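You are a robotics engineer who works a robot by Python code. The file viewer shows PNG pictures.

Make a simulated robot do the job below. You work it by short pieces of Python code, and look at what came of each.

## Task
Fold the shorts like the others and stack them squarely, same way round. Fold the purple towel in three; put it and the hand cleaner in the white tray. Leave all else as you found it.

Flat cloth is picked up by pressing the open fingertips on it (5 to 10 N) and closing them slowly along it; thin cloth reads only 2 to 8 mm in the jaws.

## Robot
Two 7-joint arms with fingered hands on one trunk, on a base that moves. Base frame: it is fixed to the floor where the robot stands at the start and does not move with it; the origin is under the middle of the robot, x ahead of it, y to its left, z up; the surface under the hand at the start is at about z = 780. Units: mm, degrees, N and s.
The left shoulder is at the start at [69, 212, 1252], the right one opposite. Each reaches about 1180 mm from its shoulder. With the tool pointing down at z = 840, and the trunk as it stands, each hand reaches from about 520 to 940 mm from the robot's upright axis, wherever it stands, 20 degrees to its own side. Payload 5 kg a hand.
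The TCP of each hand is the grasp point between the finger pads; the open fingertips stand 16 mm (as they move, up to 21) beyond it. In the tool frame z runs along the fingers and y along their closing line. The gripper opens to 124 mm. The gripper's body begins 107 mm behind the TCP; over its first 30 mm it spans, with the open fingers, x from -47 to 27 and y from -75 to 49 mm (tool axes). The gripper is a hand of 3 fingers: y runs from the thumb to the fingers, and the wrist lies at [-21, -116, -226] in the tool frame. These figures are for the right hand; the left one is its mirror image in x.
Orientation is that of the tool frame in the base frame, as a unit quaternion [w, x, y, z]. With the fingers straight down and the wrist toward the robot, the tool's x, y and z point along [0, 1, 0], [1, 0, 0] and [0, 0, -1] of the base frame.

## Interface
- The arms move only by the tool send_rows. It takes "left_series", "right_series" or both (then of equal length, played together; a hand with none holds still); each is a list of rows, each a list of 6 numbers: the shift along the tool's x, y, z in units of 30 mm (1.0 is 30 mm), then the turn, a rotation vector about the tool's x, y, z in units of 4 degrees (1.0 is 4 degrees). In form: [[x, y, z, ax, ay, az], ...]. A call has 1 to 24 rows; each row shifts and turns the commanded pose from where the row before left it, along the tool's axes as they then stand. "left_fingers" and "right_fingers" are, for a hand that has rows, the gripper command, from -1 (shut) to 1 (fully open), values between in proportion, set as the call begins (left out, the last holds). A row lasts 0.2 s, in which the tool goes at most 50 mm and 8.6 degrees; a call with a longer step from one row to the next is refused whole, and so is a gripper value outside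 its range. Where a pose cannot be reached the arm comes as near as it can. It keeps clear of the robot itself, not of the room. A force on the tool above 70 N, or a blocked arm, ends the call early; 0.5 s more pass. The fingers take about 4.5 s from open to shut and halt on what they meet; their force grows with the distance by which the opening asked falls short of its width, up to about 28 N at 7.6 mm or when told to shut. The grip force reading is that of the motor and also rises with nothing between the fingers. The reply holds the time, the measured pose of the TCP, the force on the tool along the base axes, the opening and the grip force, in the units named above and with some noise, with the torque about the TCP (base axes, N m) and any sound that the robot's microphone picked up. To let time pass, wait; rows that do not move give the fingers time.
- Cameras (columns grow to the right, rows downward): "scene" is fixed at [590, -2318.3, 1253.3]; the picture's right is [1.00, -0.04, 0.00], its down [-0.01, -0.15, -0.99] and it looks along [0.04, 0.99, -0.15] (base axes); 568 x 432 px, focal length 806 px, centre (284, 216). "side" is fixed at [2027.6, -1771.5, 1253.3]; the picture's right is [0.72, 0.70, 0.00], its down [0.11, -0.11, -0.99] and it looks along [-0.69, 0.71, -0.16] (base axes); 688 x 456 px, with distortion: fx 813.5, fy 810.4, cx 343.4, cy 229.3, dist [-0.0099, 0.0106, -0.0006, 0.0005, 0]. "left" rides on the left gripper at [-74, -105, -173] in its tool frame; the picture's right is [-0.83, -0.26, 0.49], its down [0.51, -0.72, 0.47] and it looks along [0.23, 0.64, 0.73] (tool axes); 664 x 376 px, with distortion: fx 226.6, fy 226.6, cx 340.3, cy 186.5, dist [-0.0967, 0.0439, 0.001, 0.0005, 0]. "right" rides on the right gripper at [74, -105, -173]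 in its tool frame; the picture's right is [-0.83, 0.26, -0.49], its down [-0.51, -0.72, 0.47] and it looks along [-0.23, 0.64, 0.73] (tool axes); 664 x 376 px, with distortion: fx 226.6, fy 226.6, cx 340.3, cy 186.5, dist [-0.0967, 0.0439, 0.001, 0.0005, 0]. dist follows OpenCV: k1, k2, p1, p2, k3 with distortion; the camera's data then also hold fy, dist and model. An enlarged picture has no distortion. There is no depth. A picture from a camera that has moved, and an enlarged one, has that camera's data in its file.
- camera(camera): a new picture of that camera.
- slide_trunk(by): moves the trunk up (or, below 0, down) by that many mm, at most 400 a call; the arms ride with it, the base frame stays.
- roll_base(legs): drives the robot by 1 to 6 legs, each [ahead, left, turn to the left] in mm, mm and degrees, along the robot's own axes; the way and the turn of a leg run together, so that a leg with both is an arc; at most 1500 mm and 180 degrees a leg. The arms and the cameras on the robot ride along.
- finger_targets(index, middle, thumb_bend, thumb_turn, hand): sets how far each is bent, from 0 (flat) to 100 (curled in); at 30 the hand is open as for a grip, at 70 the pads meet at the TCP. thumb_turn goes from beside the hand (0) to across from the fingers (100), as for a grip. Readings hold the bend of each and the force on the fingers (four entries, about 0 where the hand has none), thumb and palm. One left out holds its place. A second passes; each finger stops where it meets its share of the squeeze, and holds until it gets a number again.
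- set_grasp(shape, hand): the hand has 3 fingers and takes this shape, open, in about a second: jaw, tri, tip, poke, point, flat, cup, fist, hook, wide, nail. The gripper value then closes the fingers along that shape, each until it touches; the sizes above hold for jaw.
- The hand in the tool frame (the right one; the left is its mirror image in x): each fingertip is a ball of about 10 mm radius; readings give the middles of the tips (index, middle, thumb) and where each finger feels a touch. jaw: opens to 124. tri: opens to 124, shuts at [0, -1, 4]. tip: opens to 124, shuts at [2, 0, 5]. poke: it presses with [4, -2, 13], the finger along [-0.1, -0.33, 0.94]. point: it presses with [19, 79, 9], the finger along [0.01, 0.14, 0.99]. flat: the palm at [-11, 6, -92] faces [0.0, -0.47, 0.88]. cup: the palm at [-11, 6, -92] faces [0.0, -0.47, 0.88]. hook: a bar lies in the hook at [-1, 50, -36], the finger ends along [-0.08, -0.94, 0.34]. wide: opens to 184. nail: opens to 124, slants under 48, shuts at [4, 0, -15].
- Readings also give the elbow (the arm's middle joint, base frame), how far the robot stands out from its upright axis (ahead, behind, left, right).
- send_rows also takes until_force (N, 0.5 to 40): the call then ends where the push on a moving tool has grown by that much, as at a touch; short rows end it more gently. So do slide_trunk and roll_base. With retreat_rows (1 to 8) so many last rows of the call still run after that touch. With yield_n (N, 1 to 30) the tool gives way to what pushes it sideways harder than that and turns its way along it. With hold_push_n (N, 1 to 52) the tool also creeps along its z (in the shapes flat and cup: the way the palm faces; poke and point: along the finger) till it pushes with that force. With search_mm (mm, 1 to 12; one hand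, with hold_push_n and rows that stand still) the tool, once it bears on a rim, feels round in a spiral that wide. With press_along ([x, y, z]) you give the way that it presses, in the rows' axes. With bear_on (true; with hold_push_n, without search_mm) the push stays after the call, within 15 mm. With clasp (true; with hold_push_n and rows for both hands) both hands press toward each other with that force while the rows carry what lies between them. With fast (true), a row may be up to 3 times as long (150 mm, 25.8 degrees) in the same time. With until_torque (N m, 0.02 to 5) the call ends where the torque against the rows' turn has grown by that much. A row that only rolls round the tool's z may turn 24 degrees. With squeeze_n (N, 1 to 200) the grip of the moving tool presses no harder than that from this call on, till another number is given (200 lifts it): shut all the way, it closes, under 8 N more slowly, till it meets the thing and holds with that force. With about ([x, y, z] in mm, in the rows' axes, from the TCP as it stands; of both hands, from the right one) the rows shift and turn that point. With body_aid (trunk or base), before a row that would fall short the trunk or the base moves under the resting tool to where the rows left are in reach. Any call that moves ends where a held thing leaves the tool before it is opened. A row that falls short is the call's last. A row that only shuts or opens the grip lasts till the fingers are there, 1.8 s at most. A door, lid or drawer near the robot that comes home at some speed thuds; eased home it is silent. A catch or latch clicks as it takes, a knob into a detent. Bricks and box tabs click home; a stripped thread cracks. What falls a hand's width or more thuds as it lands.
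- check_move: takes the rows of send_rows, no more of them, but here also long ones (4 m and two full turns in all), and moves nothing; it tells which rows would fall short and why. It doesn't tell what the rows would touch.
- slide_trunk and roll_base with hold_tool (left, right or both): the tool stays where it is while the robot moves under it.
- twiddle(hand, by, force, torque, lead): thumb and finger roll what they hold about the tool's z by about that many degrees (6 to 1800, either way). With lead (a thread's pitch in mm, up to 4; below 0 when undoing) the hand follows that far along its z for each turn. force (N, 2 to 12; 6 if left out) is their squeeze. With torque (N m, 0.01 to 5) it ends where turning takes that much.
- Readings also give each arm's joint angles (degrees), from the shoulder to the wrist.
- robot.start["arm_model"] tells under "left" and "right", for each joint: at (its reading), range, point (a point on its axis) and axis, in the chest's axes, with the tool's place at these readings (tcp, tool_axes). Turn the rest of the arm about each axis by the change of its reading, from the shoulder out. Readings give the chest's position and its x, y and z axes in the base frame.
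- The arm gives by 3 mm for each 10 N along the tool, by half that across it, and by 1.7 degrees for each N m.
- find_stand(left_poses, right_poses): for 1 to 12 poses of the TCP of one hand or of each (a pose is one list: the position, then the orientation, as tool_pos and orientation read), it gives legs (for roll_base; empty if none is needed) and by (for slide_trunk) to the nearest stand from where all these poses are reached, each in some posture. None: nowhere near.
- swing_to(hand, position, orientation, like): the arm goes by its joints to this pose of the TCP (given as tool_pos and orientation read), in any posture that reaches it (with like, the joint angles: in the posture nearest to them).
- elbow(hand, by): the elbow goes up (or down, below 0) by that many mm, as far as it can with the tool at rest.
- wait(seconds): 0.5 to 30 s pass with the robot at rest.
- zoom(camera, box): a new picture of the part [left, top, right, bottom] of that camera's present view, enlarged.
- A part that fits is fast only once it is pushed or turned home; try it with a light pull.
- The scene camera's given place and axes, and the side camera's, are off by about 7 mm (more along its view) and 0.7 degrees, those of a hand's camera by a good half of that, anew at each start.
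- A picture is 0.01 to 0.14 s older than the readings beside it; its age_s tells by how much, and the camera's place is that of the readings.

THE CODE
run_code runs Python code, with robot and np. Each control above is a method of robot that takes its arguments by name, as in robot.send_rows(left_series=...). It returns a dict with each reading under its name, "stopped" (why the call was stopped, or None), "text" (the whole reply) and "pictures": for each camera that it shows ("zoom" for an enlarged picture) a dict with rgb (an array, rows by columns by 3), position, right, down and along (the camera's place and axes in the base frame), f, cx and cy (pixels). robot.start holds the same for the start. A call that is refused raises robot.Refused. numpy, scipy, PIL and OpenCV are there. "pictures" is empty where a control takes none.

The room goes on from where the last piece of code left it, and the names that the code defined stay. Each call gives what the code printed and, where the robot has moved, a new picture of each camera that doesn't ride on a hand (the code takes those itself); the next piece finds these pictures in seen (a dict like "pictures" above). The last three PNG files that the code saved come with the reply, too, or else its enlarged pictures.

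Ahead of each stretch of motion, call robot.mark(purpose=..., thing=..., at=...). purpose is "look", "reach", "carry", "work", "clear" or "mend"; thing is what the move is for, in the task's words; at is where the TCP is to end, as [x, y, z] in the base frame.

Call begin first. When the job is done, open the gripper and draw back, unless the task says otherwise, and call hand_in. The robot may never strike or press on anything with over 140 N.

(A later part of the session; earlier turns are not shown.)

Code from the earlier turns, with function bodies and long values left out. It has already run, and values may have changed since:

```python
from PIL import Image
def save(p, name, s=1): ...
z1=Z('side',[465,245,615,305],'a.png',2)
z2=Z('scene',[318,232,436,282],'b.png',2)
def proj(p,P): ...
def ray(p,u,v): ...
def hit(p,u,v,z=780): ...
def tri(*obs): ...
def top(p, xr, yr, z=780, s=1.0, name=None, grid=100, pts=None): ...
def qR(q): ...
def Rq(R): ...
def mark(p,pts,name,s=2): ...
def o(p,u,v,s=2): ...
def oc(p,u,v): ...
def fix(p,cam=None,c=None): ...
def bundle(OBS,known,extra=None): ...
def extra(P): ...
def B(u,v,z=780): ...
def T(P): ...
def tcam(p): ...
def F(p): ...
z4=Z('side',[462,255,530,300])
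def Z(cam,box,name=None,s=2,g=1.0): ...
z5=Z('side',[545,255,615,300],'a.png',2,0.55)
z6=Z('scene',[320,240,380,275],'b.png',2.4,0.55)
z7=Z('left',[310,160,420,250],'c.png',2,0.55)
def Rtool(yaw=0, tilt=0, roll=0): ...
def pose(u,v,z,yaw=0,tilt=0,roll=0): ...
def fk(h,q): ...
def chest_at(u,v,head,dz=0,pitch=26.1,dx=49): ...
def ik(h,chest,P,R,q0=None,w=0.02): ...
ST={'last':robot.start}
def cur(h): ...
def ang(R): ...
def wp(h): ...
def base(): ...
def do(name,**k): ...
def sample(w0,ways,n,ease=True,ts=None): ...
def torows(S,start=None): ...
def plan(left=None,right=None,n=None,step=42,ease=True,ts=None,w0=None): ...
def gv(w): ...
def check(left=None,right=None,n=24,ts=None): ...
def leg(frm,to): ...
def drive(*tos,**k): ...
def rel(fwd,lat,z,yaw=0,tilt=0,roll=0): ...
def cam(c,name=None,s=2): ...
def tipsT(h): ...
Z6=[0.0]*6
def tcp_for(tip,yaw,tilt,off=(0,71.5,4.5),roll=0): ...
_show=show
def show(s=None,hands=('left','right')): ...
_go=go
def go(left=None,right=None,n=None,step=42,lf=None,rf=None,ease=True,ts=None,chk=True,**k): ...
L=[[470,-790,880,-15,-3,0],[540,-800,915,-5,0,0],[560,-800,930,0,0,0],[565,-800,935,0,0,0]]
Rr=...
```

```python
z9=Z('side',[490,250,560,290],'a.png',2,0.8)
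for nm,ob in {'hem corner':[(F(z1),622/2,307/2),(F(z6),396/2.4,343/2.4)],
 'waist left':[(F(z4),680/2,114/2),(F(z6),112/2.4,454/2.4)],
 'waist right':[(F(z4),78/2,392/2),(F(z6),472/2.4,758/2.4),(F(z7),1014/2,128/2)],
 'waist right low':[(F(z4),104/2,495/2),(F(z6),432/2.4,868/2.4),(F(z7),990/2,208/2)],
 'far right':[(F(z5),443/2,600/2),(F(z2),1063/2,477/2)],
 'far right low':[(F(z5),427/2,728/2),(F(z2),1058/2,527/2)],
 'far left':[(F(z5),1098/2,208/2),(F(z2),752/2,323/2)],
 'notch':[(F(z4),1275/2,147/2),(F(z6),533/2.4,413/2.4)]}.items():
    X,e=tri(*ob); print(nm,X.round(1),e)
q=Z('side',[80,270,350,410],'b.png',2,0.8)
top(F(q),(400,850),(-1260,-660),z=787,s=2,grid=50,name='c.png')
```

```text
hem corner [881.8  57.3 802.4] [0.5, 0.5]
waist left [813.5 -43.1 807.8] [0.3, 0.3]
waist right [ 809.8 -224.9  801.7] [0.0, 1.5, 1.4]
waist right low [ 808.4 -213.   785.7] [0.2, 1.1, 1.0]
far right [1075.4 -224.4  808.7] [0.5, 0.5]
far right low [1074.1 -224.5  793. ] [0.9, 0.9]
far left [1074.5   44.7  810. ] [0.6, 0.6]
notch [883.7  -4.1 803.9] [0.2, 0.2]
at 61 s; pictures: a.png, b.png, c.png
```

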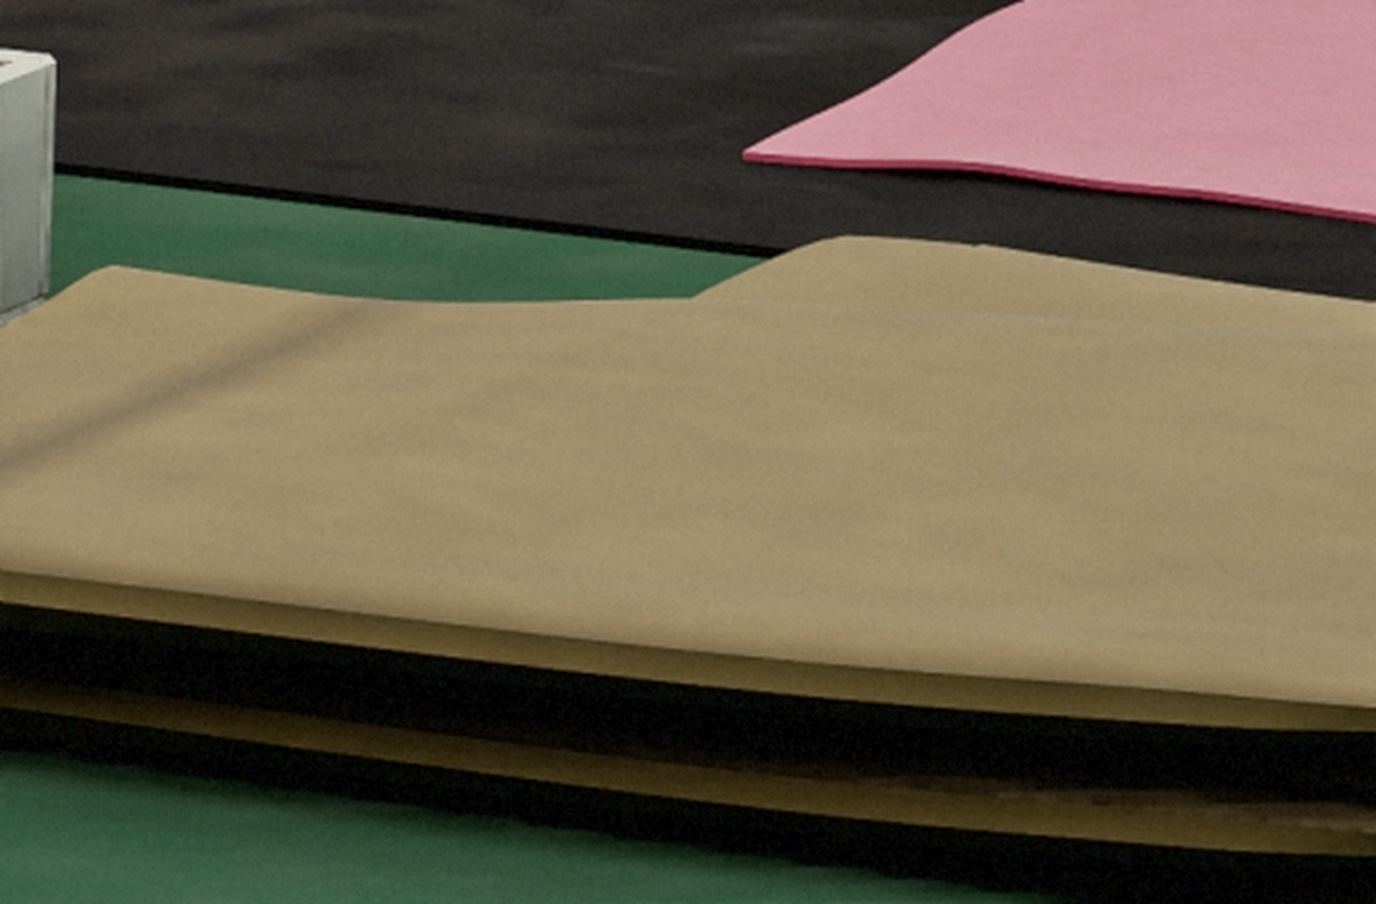

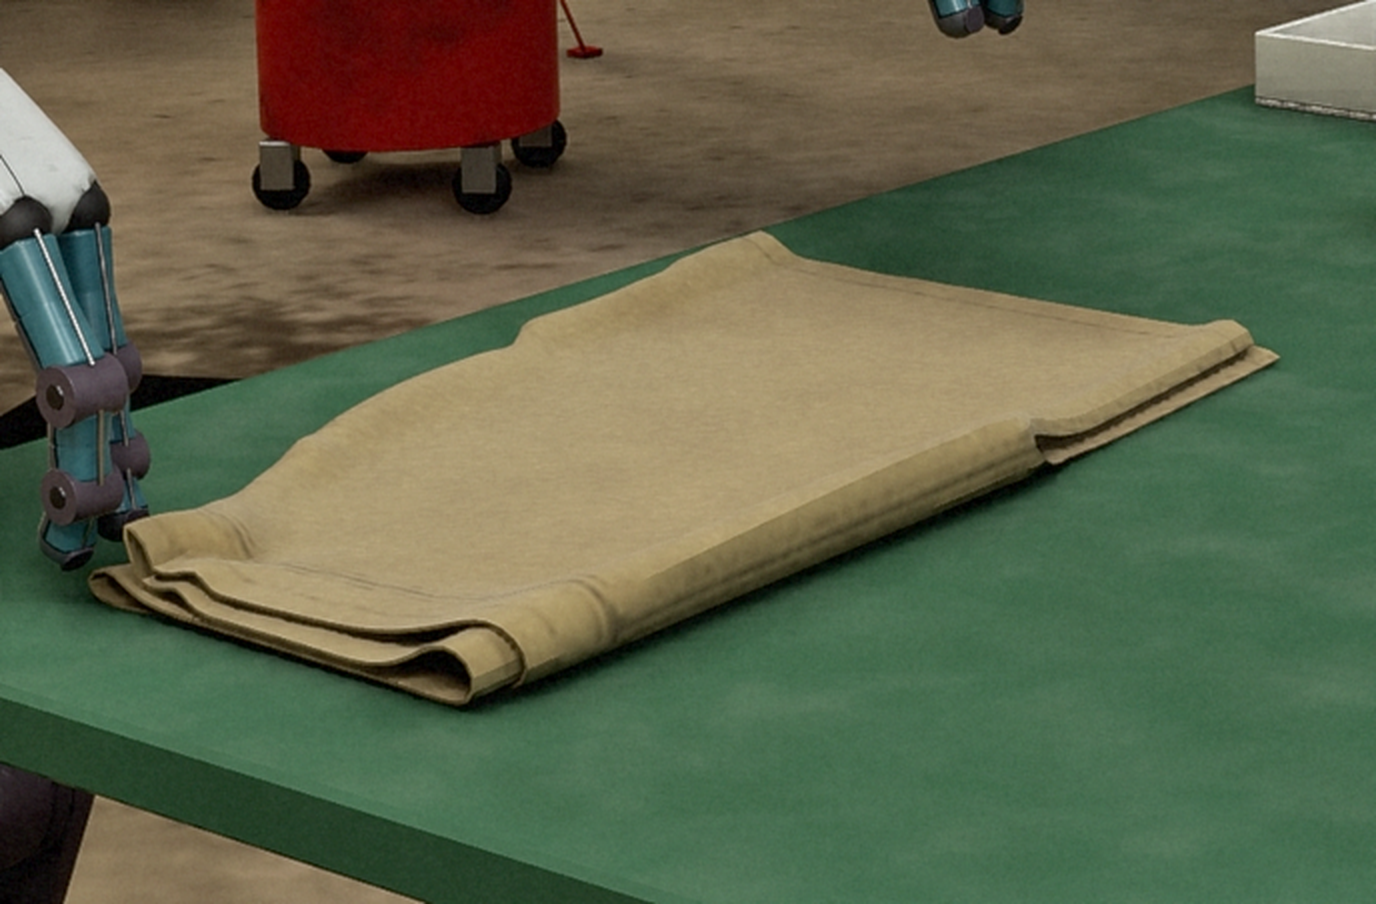

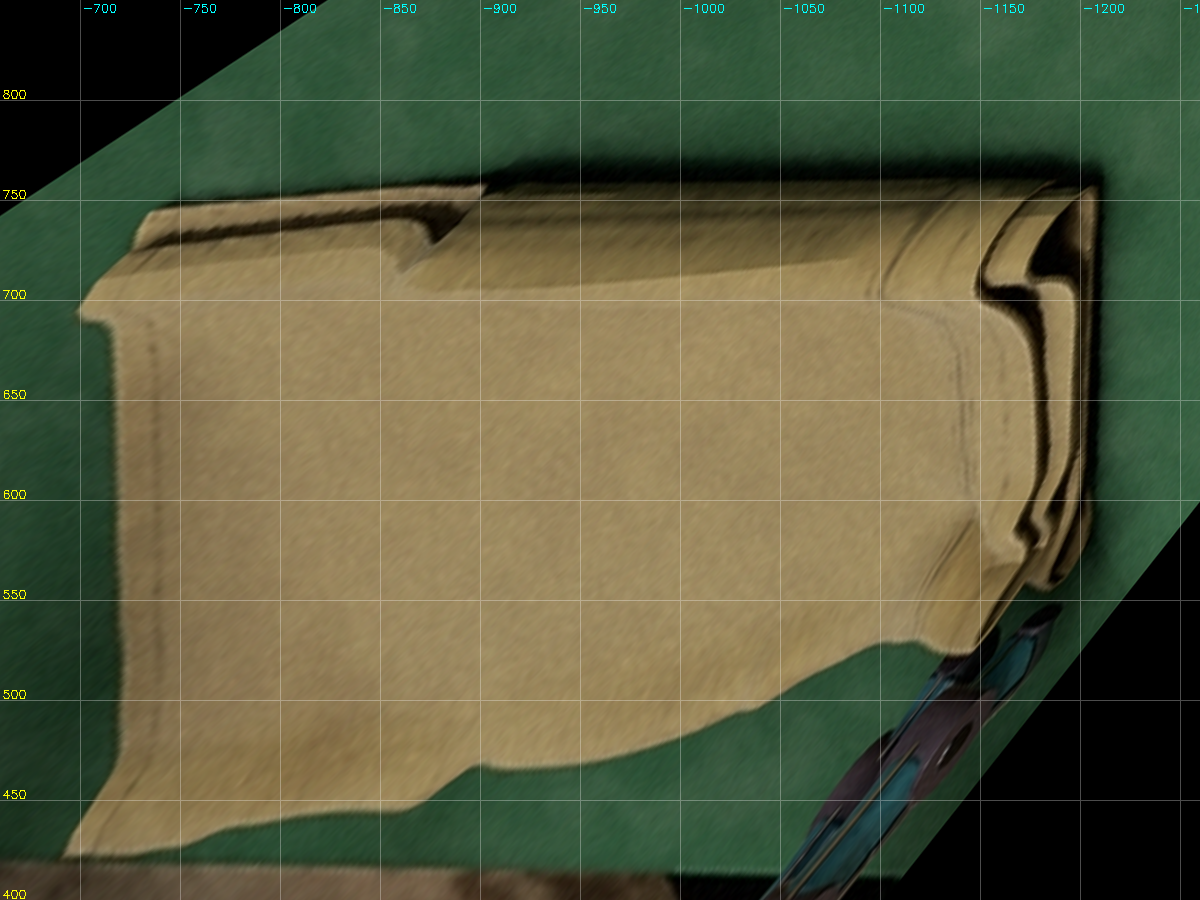

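```python
qL=ST['last']['left_joint angles']; qRr=ST['last']['right_joint angles']
for stand in [(100,-1400,45),(150,-1450,50),(200,-1500,60),(300,-1560,65),(350,-1600,75),(450,-1640,80)]:
    ch=chest_at(*stand); o_=[]
    for h,P,q0 in(('left',(512,-926,800),[60,40,-40,115,30,-90,45]),('right',(722,-926,800),[50,30,-25,115,20,-90,30])):
        q_,e,el=ik(h,ch,B(*P),Rtool(90),q0); o_.append(f"{h} e={e:.0f} q={q_.round()} elb={T(el).round()}")
    print(stand,*o_)
print(robot.find_stand(left_poses=[pose(512,-926,800,90),pose(512,-926,1130,90)],right_poses=[pose(722,-926,800,90),pose(722,-926,1130,90)])['text'])
# can the two hands stand 210 apart, side by side?
for sep in (210,200,190):
    print(sep,check(left=[rel(700,sep/2,900)],right=[rel(700,-sep/2,900)],n=12).split('\n')[0])
```

```text
(100, -1400, 45) left e=0 q=[  87.   29.  -87.  113.   32. -112.  123.] elb=[ 126. -791. 1043.] right e=0 q=[ 58.  24. -29.  94.  46. -75. -15.] elb=[  611. -1444.   895.]
(150, -1450, 50) left e=0 q=[  77.   31.  -75.  115.   22. -112.  108.] elb=[  86. -864.  991.] right e=0 q=[ 58.  25. -29.  96.  43. -75.  -8.] elb=[  662. -1456.   892.]
(200, -1500, 60) left e=0 q=[  58.   18.  -51.  112.   -1. -110.   76.] elb=[   76. -1049.   869.] right e=0 q=[ 54.  30. -26. 101.  40. -74.   0.] elb=[  722. -1464.   892.]
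(300, -1560, 65) left e=0 q=[  56.   25.  -48.  115.    4. -104.   71.] elb=[   78. -1113.   880.] right e=0 q=[ 54.  26. -30. 102.  32. -76.  10.] elb=[  795. -1458.   882.]
(350, -1600, 75) left e=0 q=[ 60.  21. -51. 109.   6. -98.  65.] elb=[   92. -1178.   887.] right e=0 q=[ 51.  30. -26. 105.  29. -77.  16.] elb=[  844. -1449.   884.]
(450, -1640, 80) left e=0 q=[ 60.  26. -48. 109.  11. -92.  59.] elb=[  116. -1243.   899.] right e=0 q=[ 52.  26. -28. 105.  22. -80.  23.] elb=[  900. -1427.   873.]
legs: [[75.0, 0.0, 0.0]]
by: 0.0
210 every row is in reach
200 every row is in reach
190 every row is in reach
at 64 s; pictures: scene, side
```

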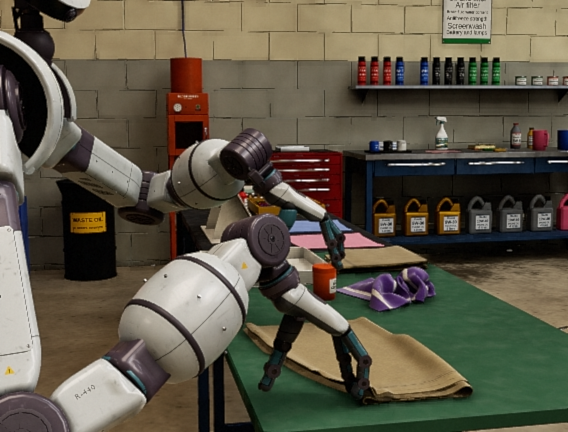

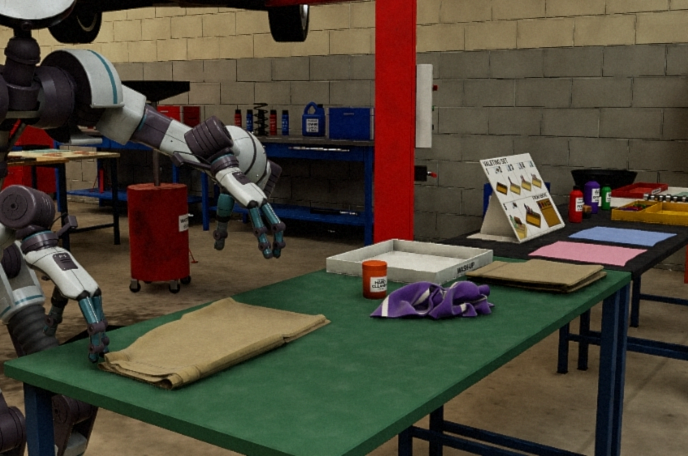

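```python
robot.mark(purpose='reach',thing='shorts',at=list(B(512,-926,870)))
w=wp('right')
go(left=[[590,-830,920,3,0,0],rel(724,65,870,10)],right=[[w[0]+5,w[1]+5,865,0,-4,0],rel(760,-142,870,10)],ts=[0,1,3.5],n=12,lf=70,rf=70)
drive((30,-1450,38),(450,-1650,80))
pl=cam('left','a.png'); pr=cam('right','b.png')
```

```text
t 66.7 stopped None base [ -68.  -955.8   -0.7] trunk [-446.0, 117.0]
  left [ 656.1 -899.8  870.6    9.1   -0.1   -0.2] F [-0.4 -0.3  0.3] w 69.4 g 0.1 ff [0.1, 0.1, 0.0, 0.0, 0.0, 0.0] elb [ 334. -520.  985.] q [ 74.  32. -58. 111.  24. -94.  68.]
  right [  689.7 -1107.8   870.1     9.4    -0.2    -0.1] F [-0.1  0.4 -0.2] w 69.1 g 0.0 ff [0.1, 0.1, 0.1, 0.1, 0.0, 0.0] elb [  245. -1344.   882.] q [ 56.  23. -24. 108.  23. -88.  20.]
t 76.1 stopped None base [  455.2 -1653.5    80.8] trunk [-446.0, 117.0]
  left [ 508.2 -927.3  870.4   90.7   -0.1   -0.2] F [ 0.2 -0.   0.1] w 69.4 g 0.0 ff [0.1, 0.0, 0.0, 0.1, 0.0, 0.0] elb [   86. -1191.   985.] q [ 74.  32. -58. 111.  24. -94.  68.]
  right [ 718.7 -924.6  870.2   90.9   -0.1   -0.1] F [-0.1  0.  -0.6] w 69.1 g 0.1 ff [0.0, 0.0, 0.1, 0.1, 0.0, 0.1] elb [  887. -1400.   882.] q [ 56.  23. -24. 108.  23. -88.  20.]
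at 76 s; pictures: scene, side, a.png, b.png
```

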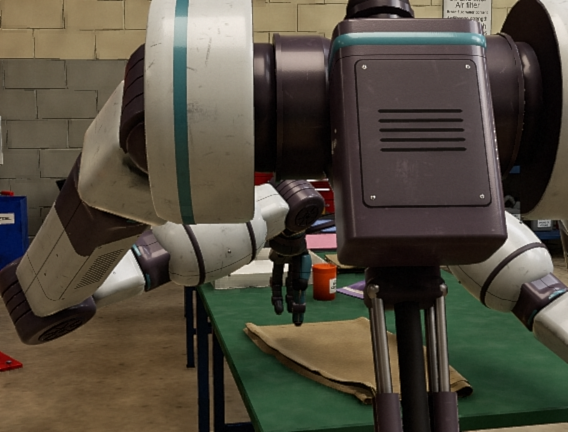

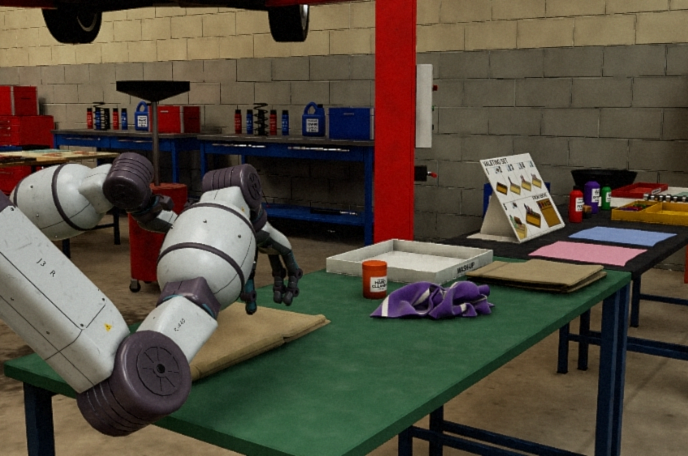

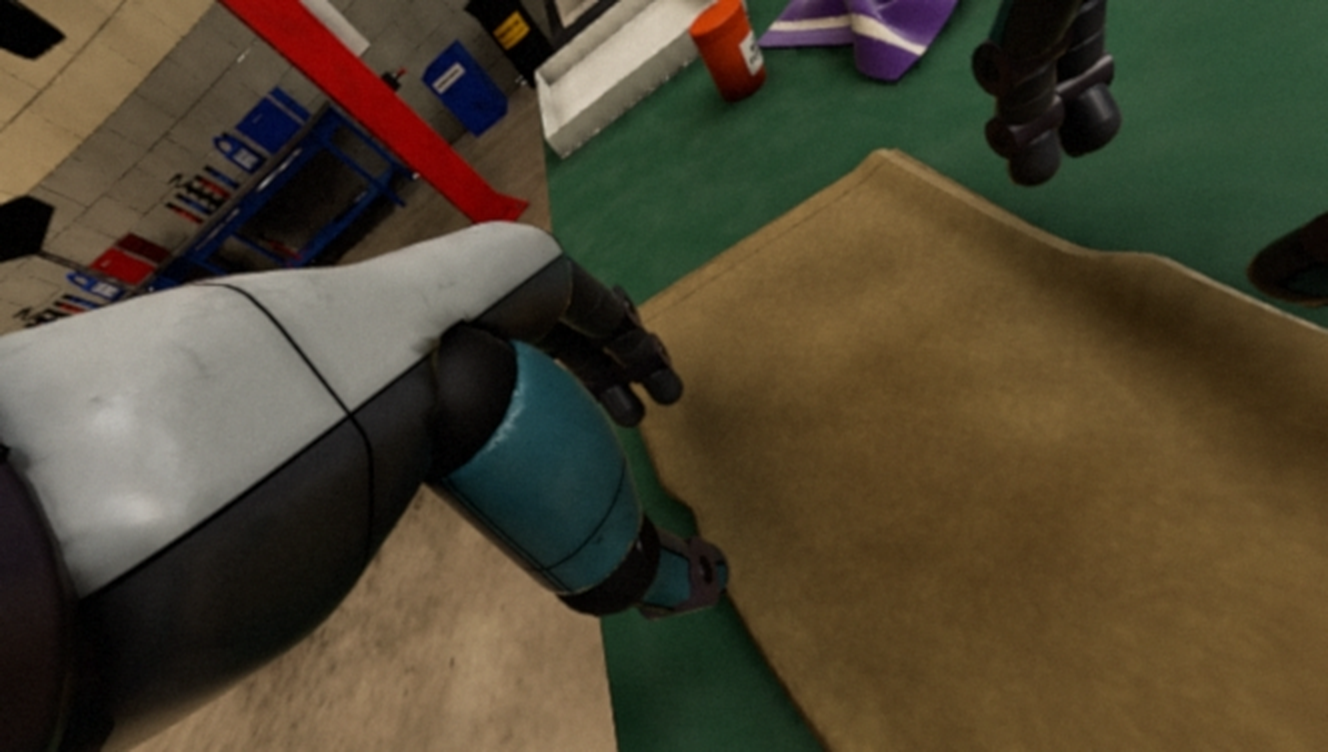

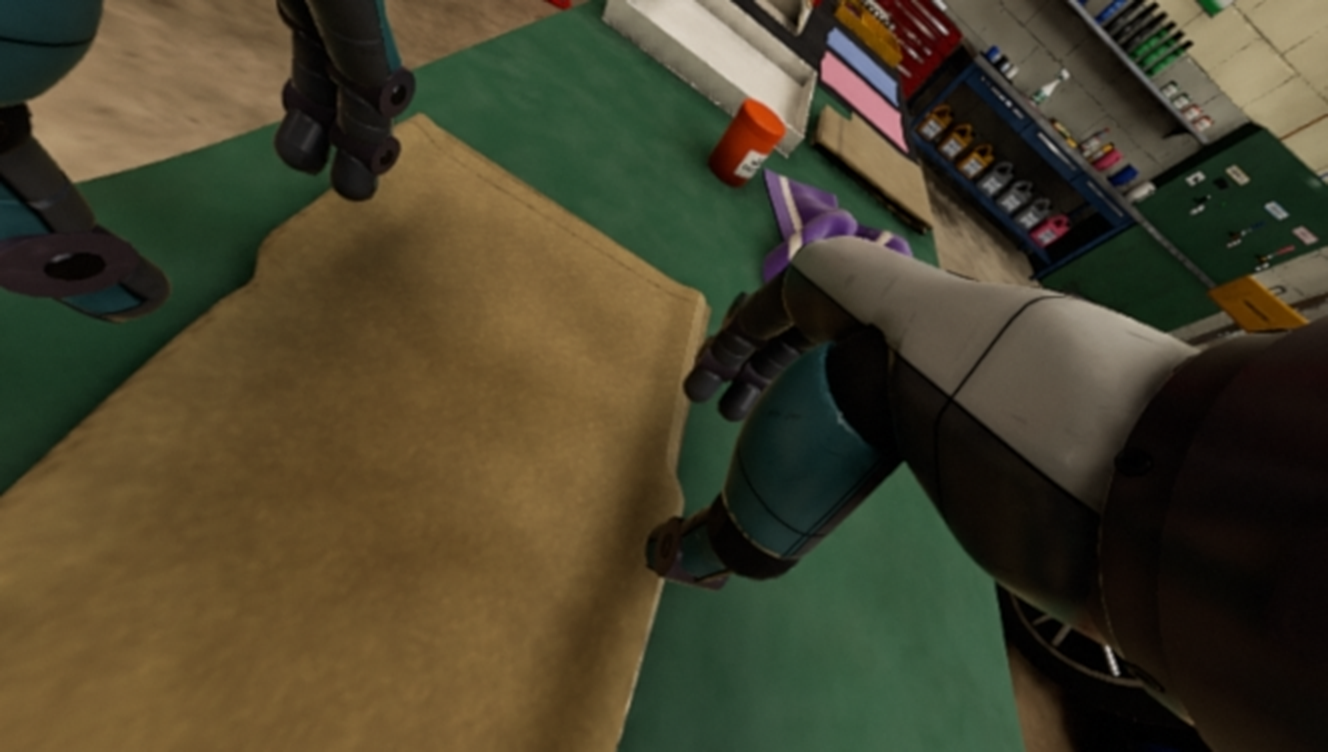

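```python
tp=tipsT('left')+tipsT('right'); print(np.round(tp))
a=top(F(pl),(420,800),(-1050,-690),z=790,s=1.9,grid=50,pts=tp);b=top(F(pr),(420,800),(-1050,-690),z=790,s=1.9,grid=50,pts=tp)
Image.fromarray(np.hstack([a,b])).save('a.png')
ref_s=Z('scene',[230,300,390,420],'b.png',2,0.8)
ref_d=Z('side',[190,280,340,380],'c.png',2,0.8)
```

```text
[[ 516. -883.  865.]
 [ 491. -884.  865.]
 [ 508. -974.  866.]
 [ 710. -881.  866.]
 [ 734. -879.  866.]
 [ 719. -970.  866.]]
at 76 s; pictures: a.png, b.png, c.png
```

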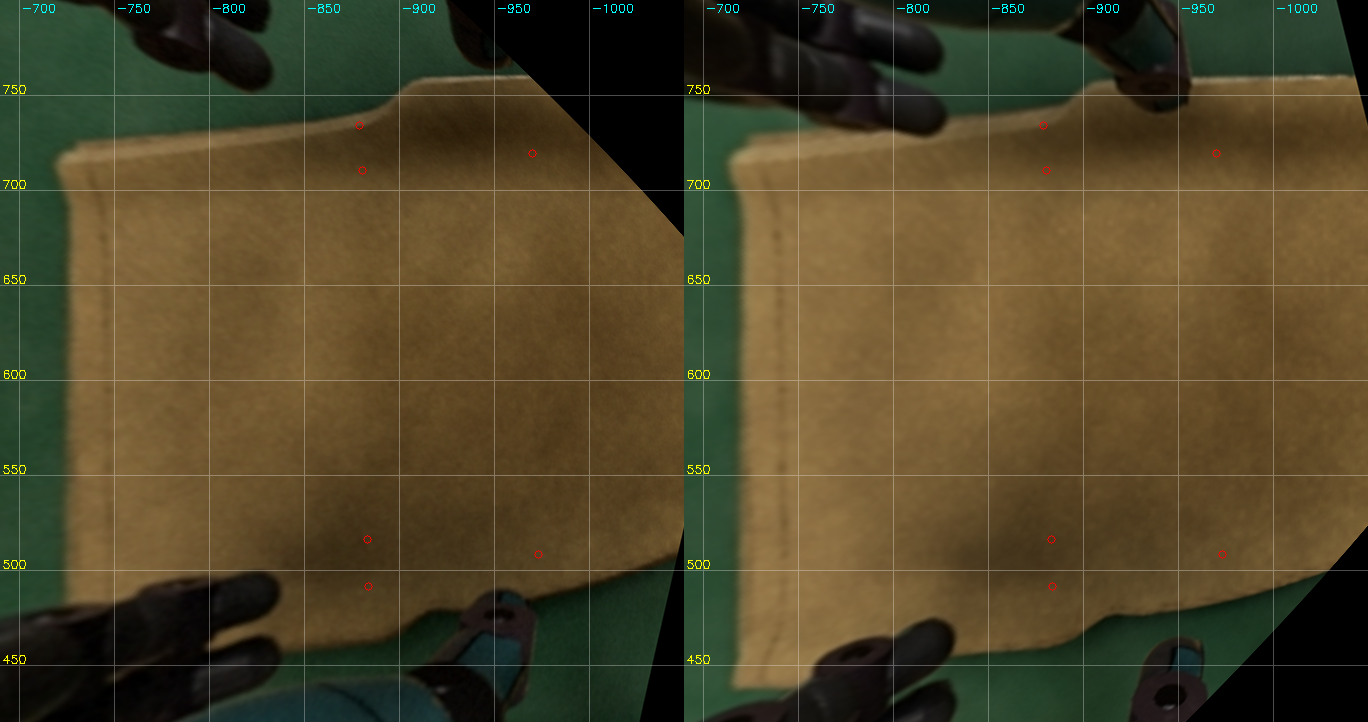

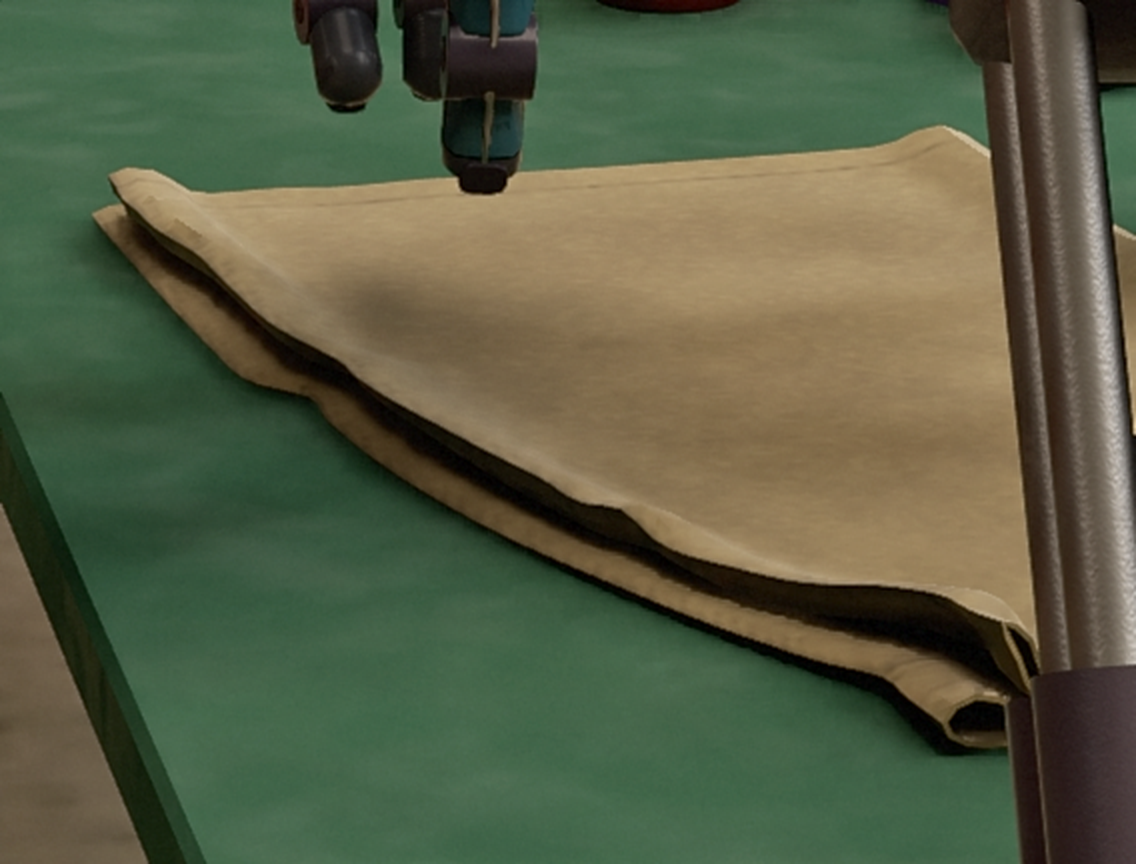

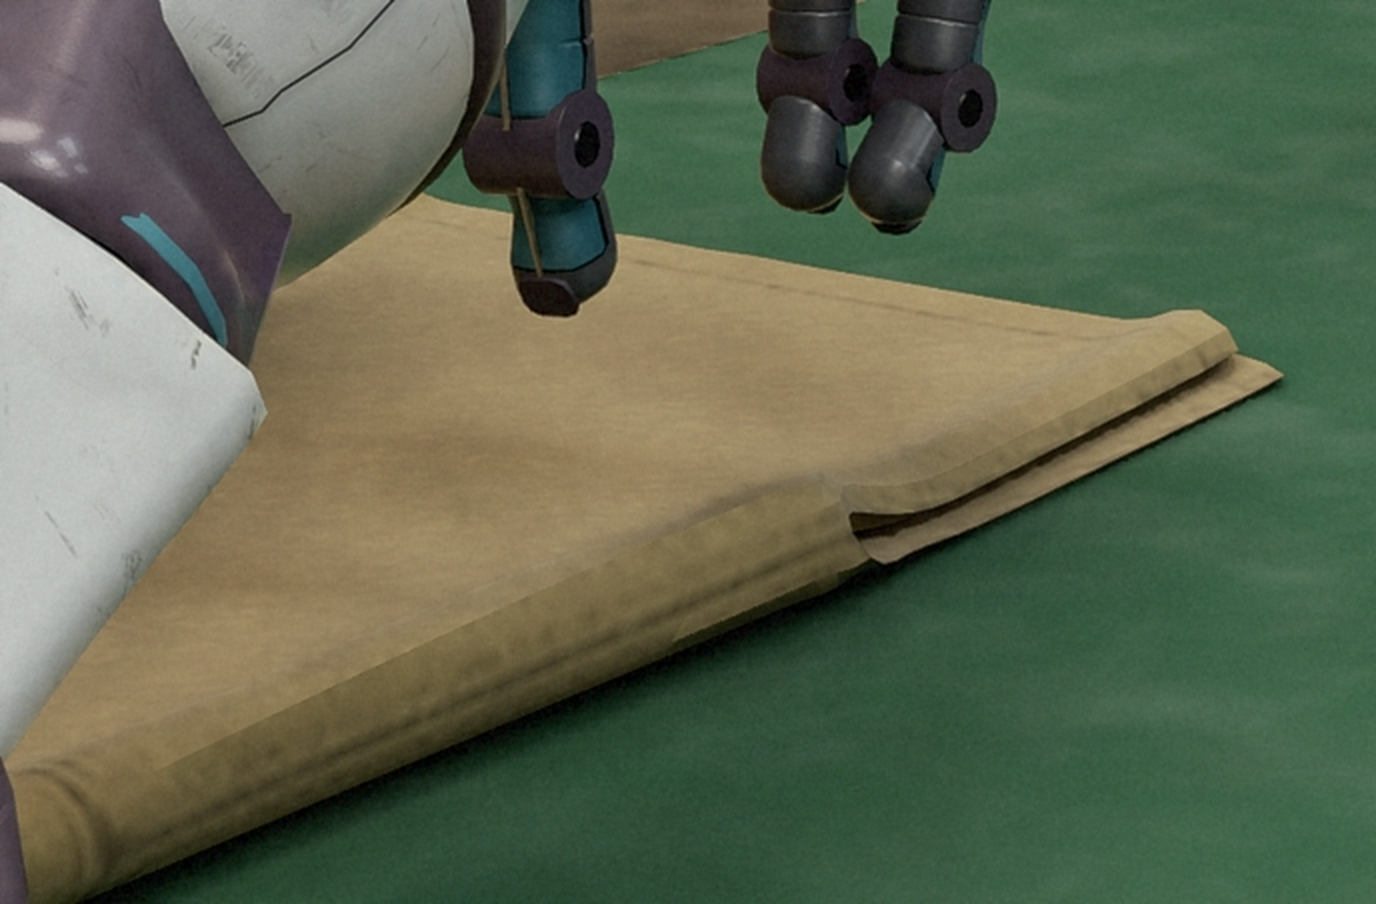

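```python
robot.mark(purpose='reach',thing='shorts',at=list(B(514,-926,802)))
go(left=[[514,-926,810,90,0,0]],right=[[714,-926,810,90,0,0]],n=6,quiet=True)
s=do('send_rows',left_series=[Z6]*5,right_series=[Z6]*5,hold_push_n=8); show()
ref_s=Z('scene',[230,300,390,420]); ref_d=Z('side',[190,280,340,380])
robot.mark(purpose='work',thing='shorts',at=list(B(514,-926,802)))
s=do('send_rows',left_series=[Z6]*6,right_series=[Z6]*6,hold_push_n=8,left_fingers=gv(45),right_fingers=gv(45)); show()
s1=Z('scene',[230,300,390,420],'b.png',2,0.8); d1=Z('side',[190,280,340,380],'c.png',2,0.8)
save(dict(rgb=(255*(ref_s['rgb']/255.)**0.8).astype(np.uint8)),'a.png',2)
```

```text
t 79.4 stopped None base [  455.5 -1653.5    80.8] trunk [-446.0, 117.0]
  left [ 513.9 -926.7  799.3   90.2    0.2   -0.1] F [-0.5 -0.3  6.6] w 70.1 g 0.0 ff [0.0, 0.1, 0.1, 0.0, 0.0, 0.0] elb [   88. -1211.   960.] q [ 70.  31. -61. 107.  19. -88.  69.]
  right [ 714.7 -926.2  800.9   89.9    0.2   -0. ] F [ 0.5 -0.1  8.1] w 69.4 g 0.0 ff [0.0, 0.0, 0.1, 0.0, 0.0, 0.0] elb [  877. -1428.   861.] q [ 51.  23. -25. 104.  20. -81.  21.]
t 81.5 stopped None base [  455.5 -1653.5    80.8] trunk [-446.0, 117.0]
  left [ 514.6 -925.3  798.6   90.2    0.1   -0.2] F [0.3 1.5 9.4] w 25.9 g 0.7 ff [0.0, 0.0, 0.1, 0.1, 0.0, 0.0] elb [   89. -1210.   959.] q [ 70.  31. -61. 107.  19. -88.  68.]
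  right [ 713.7 -925.5  799.9   89.9    0.5    0.1] F [0.  0.6 9.7] w 24.6 g 0.7 ff [0.1, 0.0, 0.0, 0.0, 0.0, 0.0] elb [  877. -1429.   860.] q [ 51.  22. -25. 104.  19. -81.  21.]
at 81 s; pictures: scene, side, b.png, c.png, a.png
```

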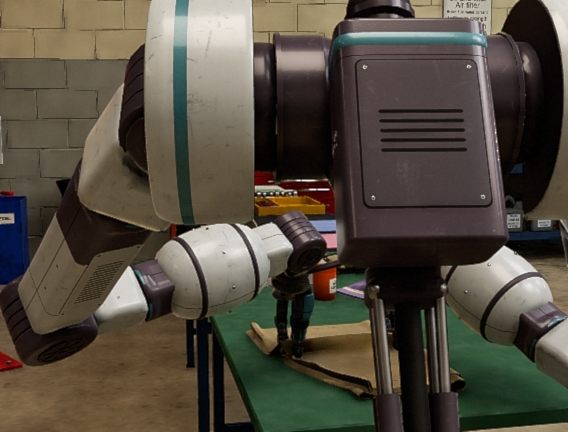

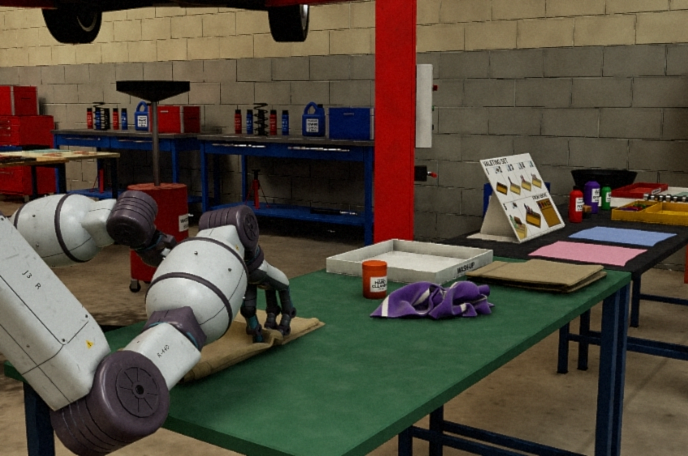

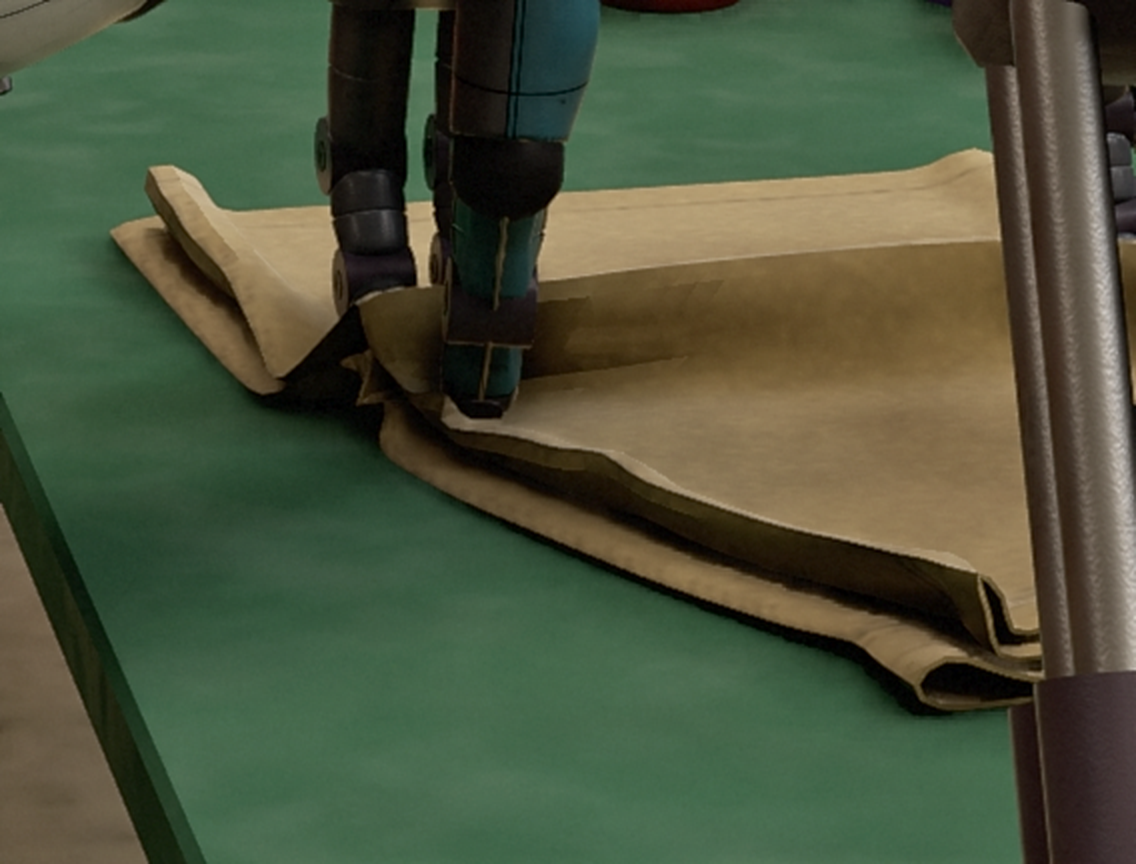

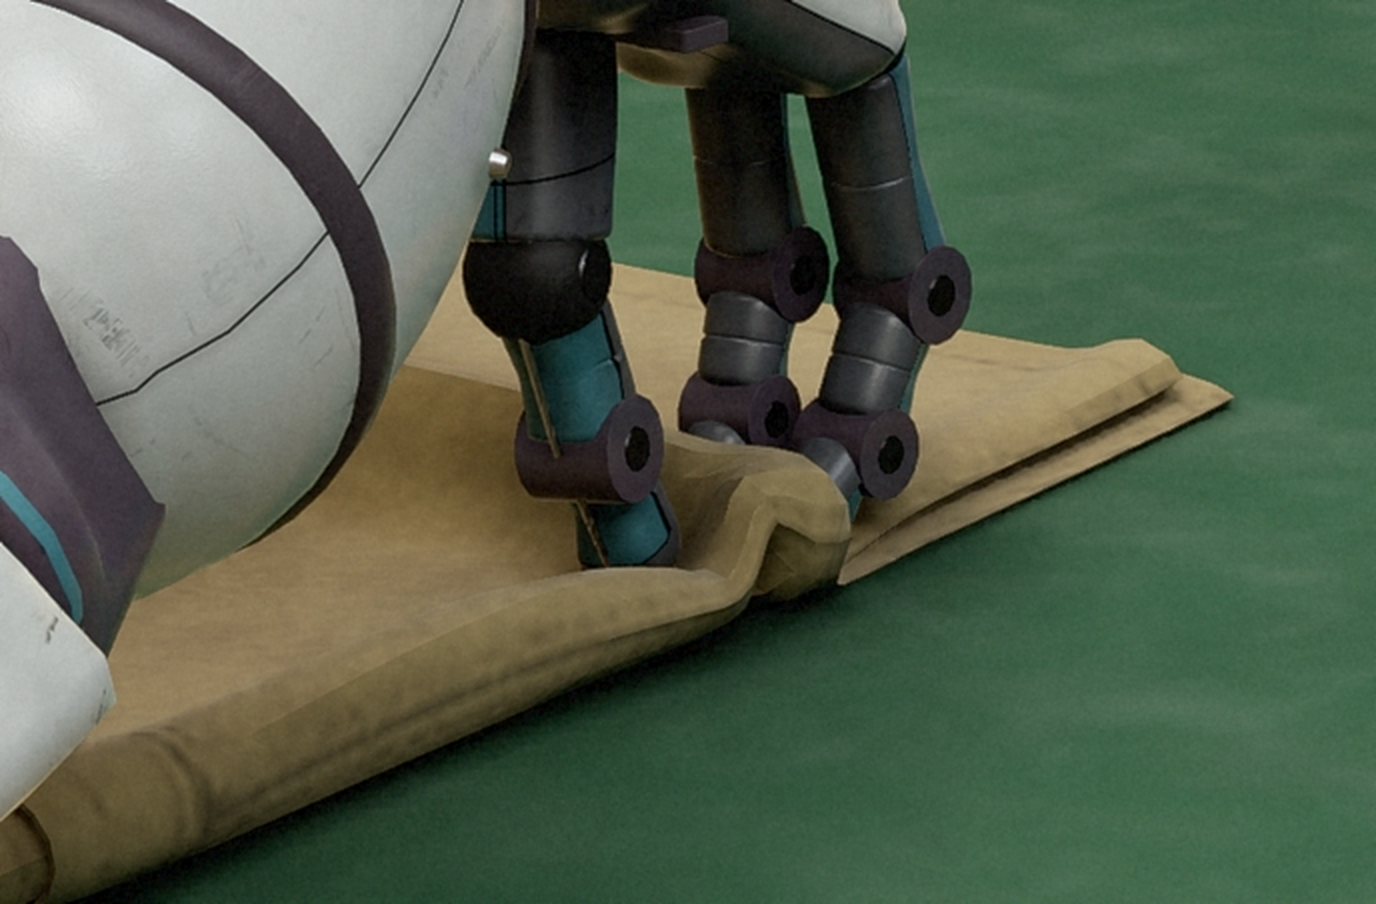

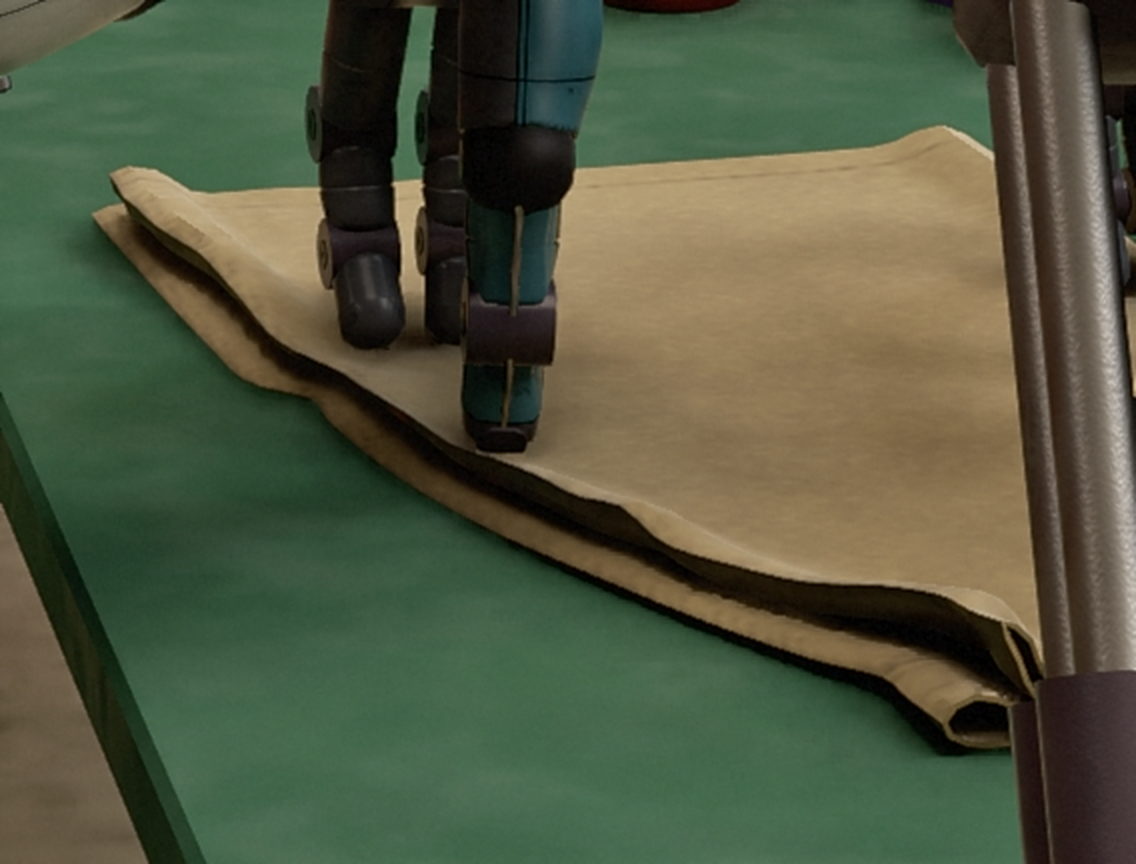

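```python
s=do('send_rows',left_series=[Z6]*7,right_series=[Z6]*7,hold_push_n=7,left_fingers=-1,right_fingers=-1,squeeze_n=22); show()
robot.mark(purpose='carry',thing='shorts',at=list(B(514,-926,880)))
go(left=[[513,-926,880,90,0,0]],right=[[715,-926,880,90,0,0]],n=7)
s1=Z('scene',[230,260,390,420],'b.png',2,0.8); d1=Z('side',[170,260,350,400],'c.png',2,0.8)
```

```text
t 83.6 stopped None base [  455.5 -1653.5    80.8] trunk [-446.0, 117.0]
  left [ 514.8 -925.9  798.8   90.2    0.1   -0.2] F [0.4 0.7 7.8] w 10.2 g 22.2 ff [0.1, 0.0, 0.0, 0.0, 0.1, 0.0] elb [   89. -1211.   959.] q [ 70.  31. -61. 107.  19. -88.  68.]
  right [ 713.3 -925.5  800.9   90.     0.4    0.1] F [-1.5  0.6  7.5] w 9.9 g 22.5 ff [0.0, 0.0, 0.1, 0.1, 0.0, 0.0] elb [  877. -1428.   860.] q [ 51.  22. -25. 104.  20. -81.  21.]
t 85.6 stopped None base [  455.5 -1653.5    80.8] trunk [-446.0, 117.0]
  left [ 513.3 -926.   876.4   89.8    0.1    0.2] F [ 2.3 -0.  -0.8] w 9.0 g 22.2 ff [0.0, 0.1, 0.1, 0.0, 0.1, 0.0] elb [   90. -1189.   986.] q [ 75.  31. -58. 111.  24. -95.  66.]
  right [ 715.1 -926.4  875.7   89.9   -0.3    0.1] F [-2.2 -0.1 -1.6] w 5.8 g 22.6 ff [0.1, 0.0, 0.1, 0.0, 0.0, 0.1] elb [  883. -1396.   881.] q [ 56.  22. -24. 108.  22. -90.  21.]
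at 86 s; pictures: scene, side, b.png, c.png
```

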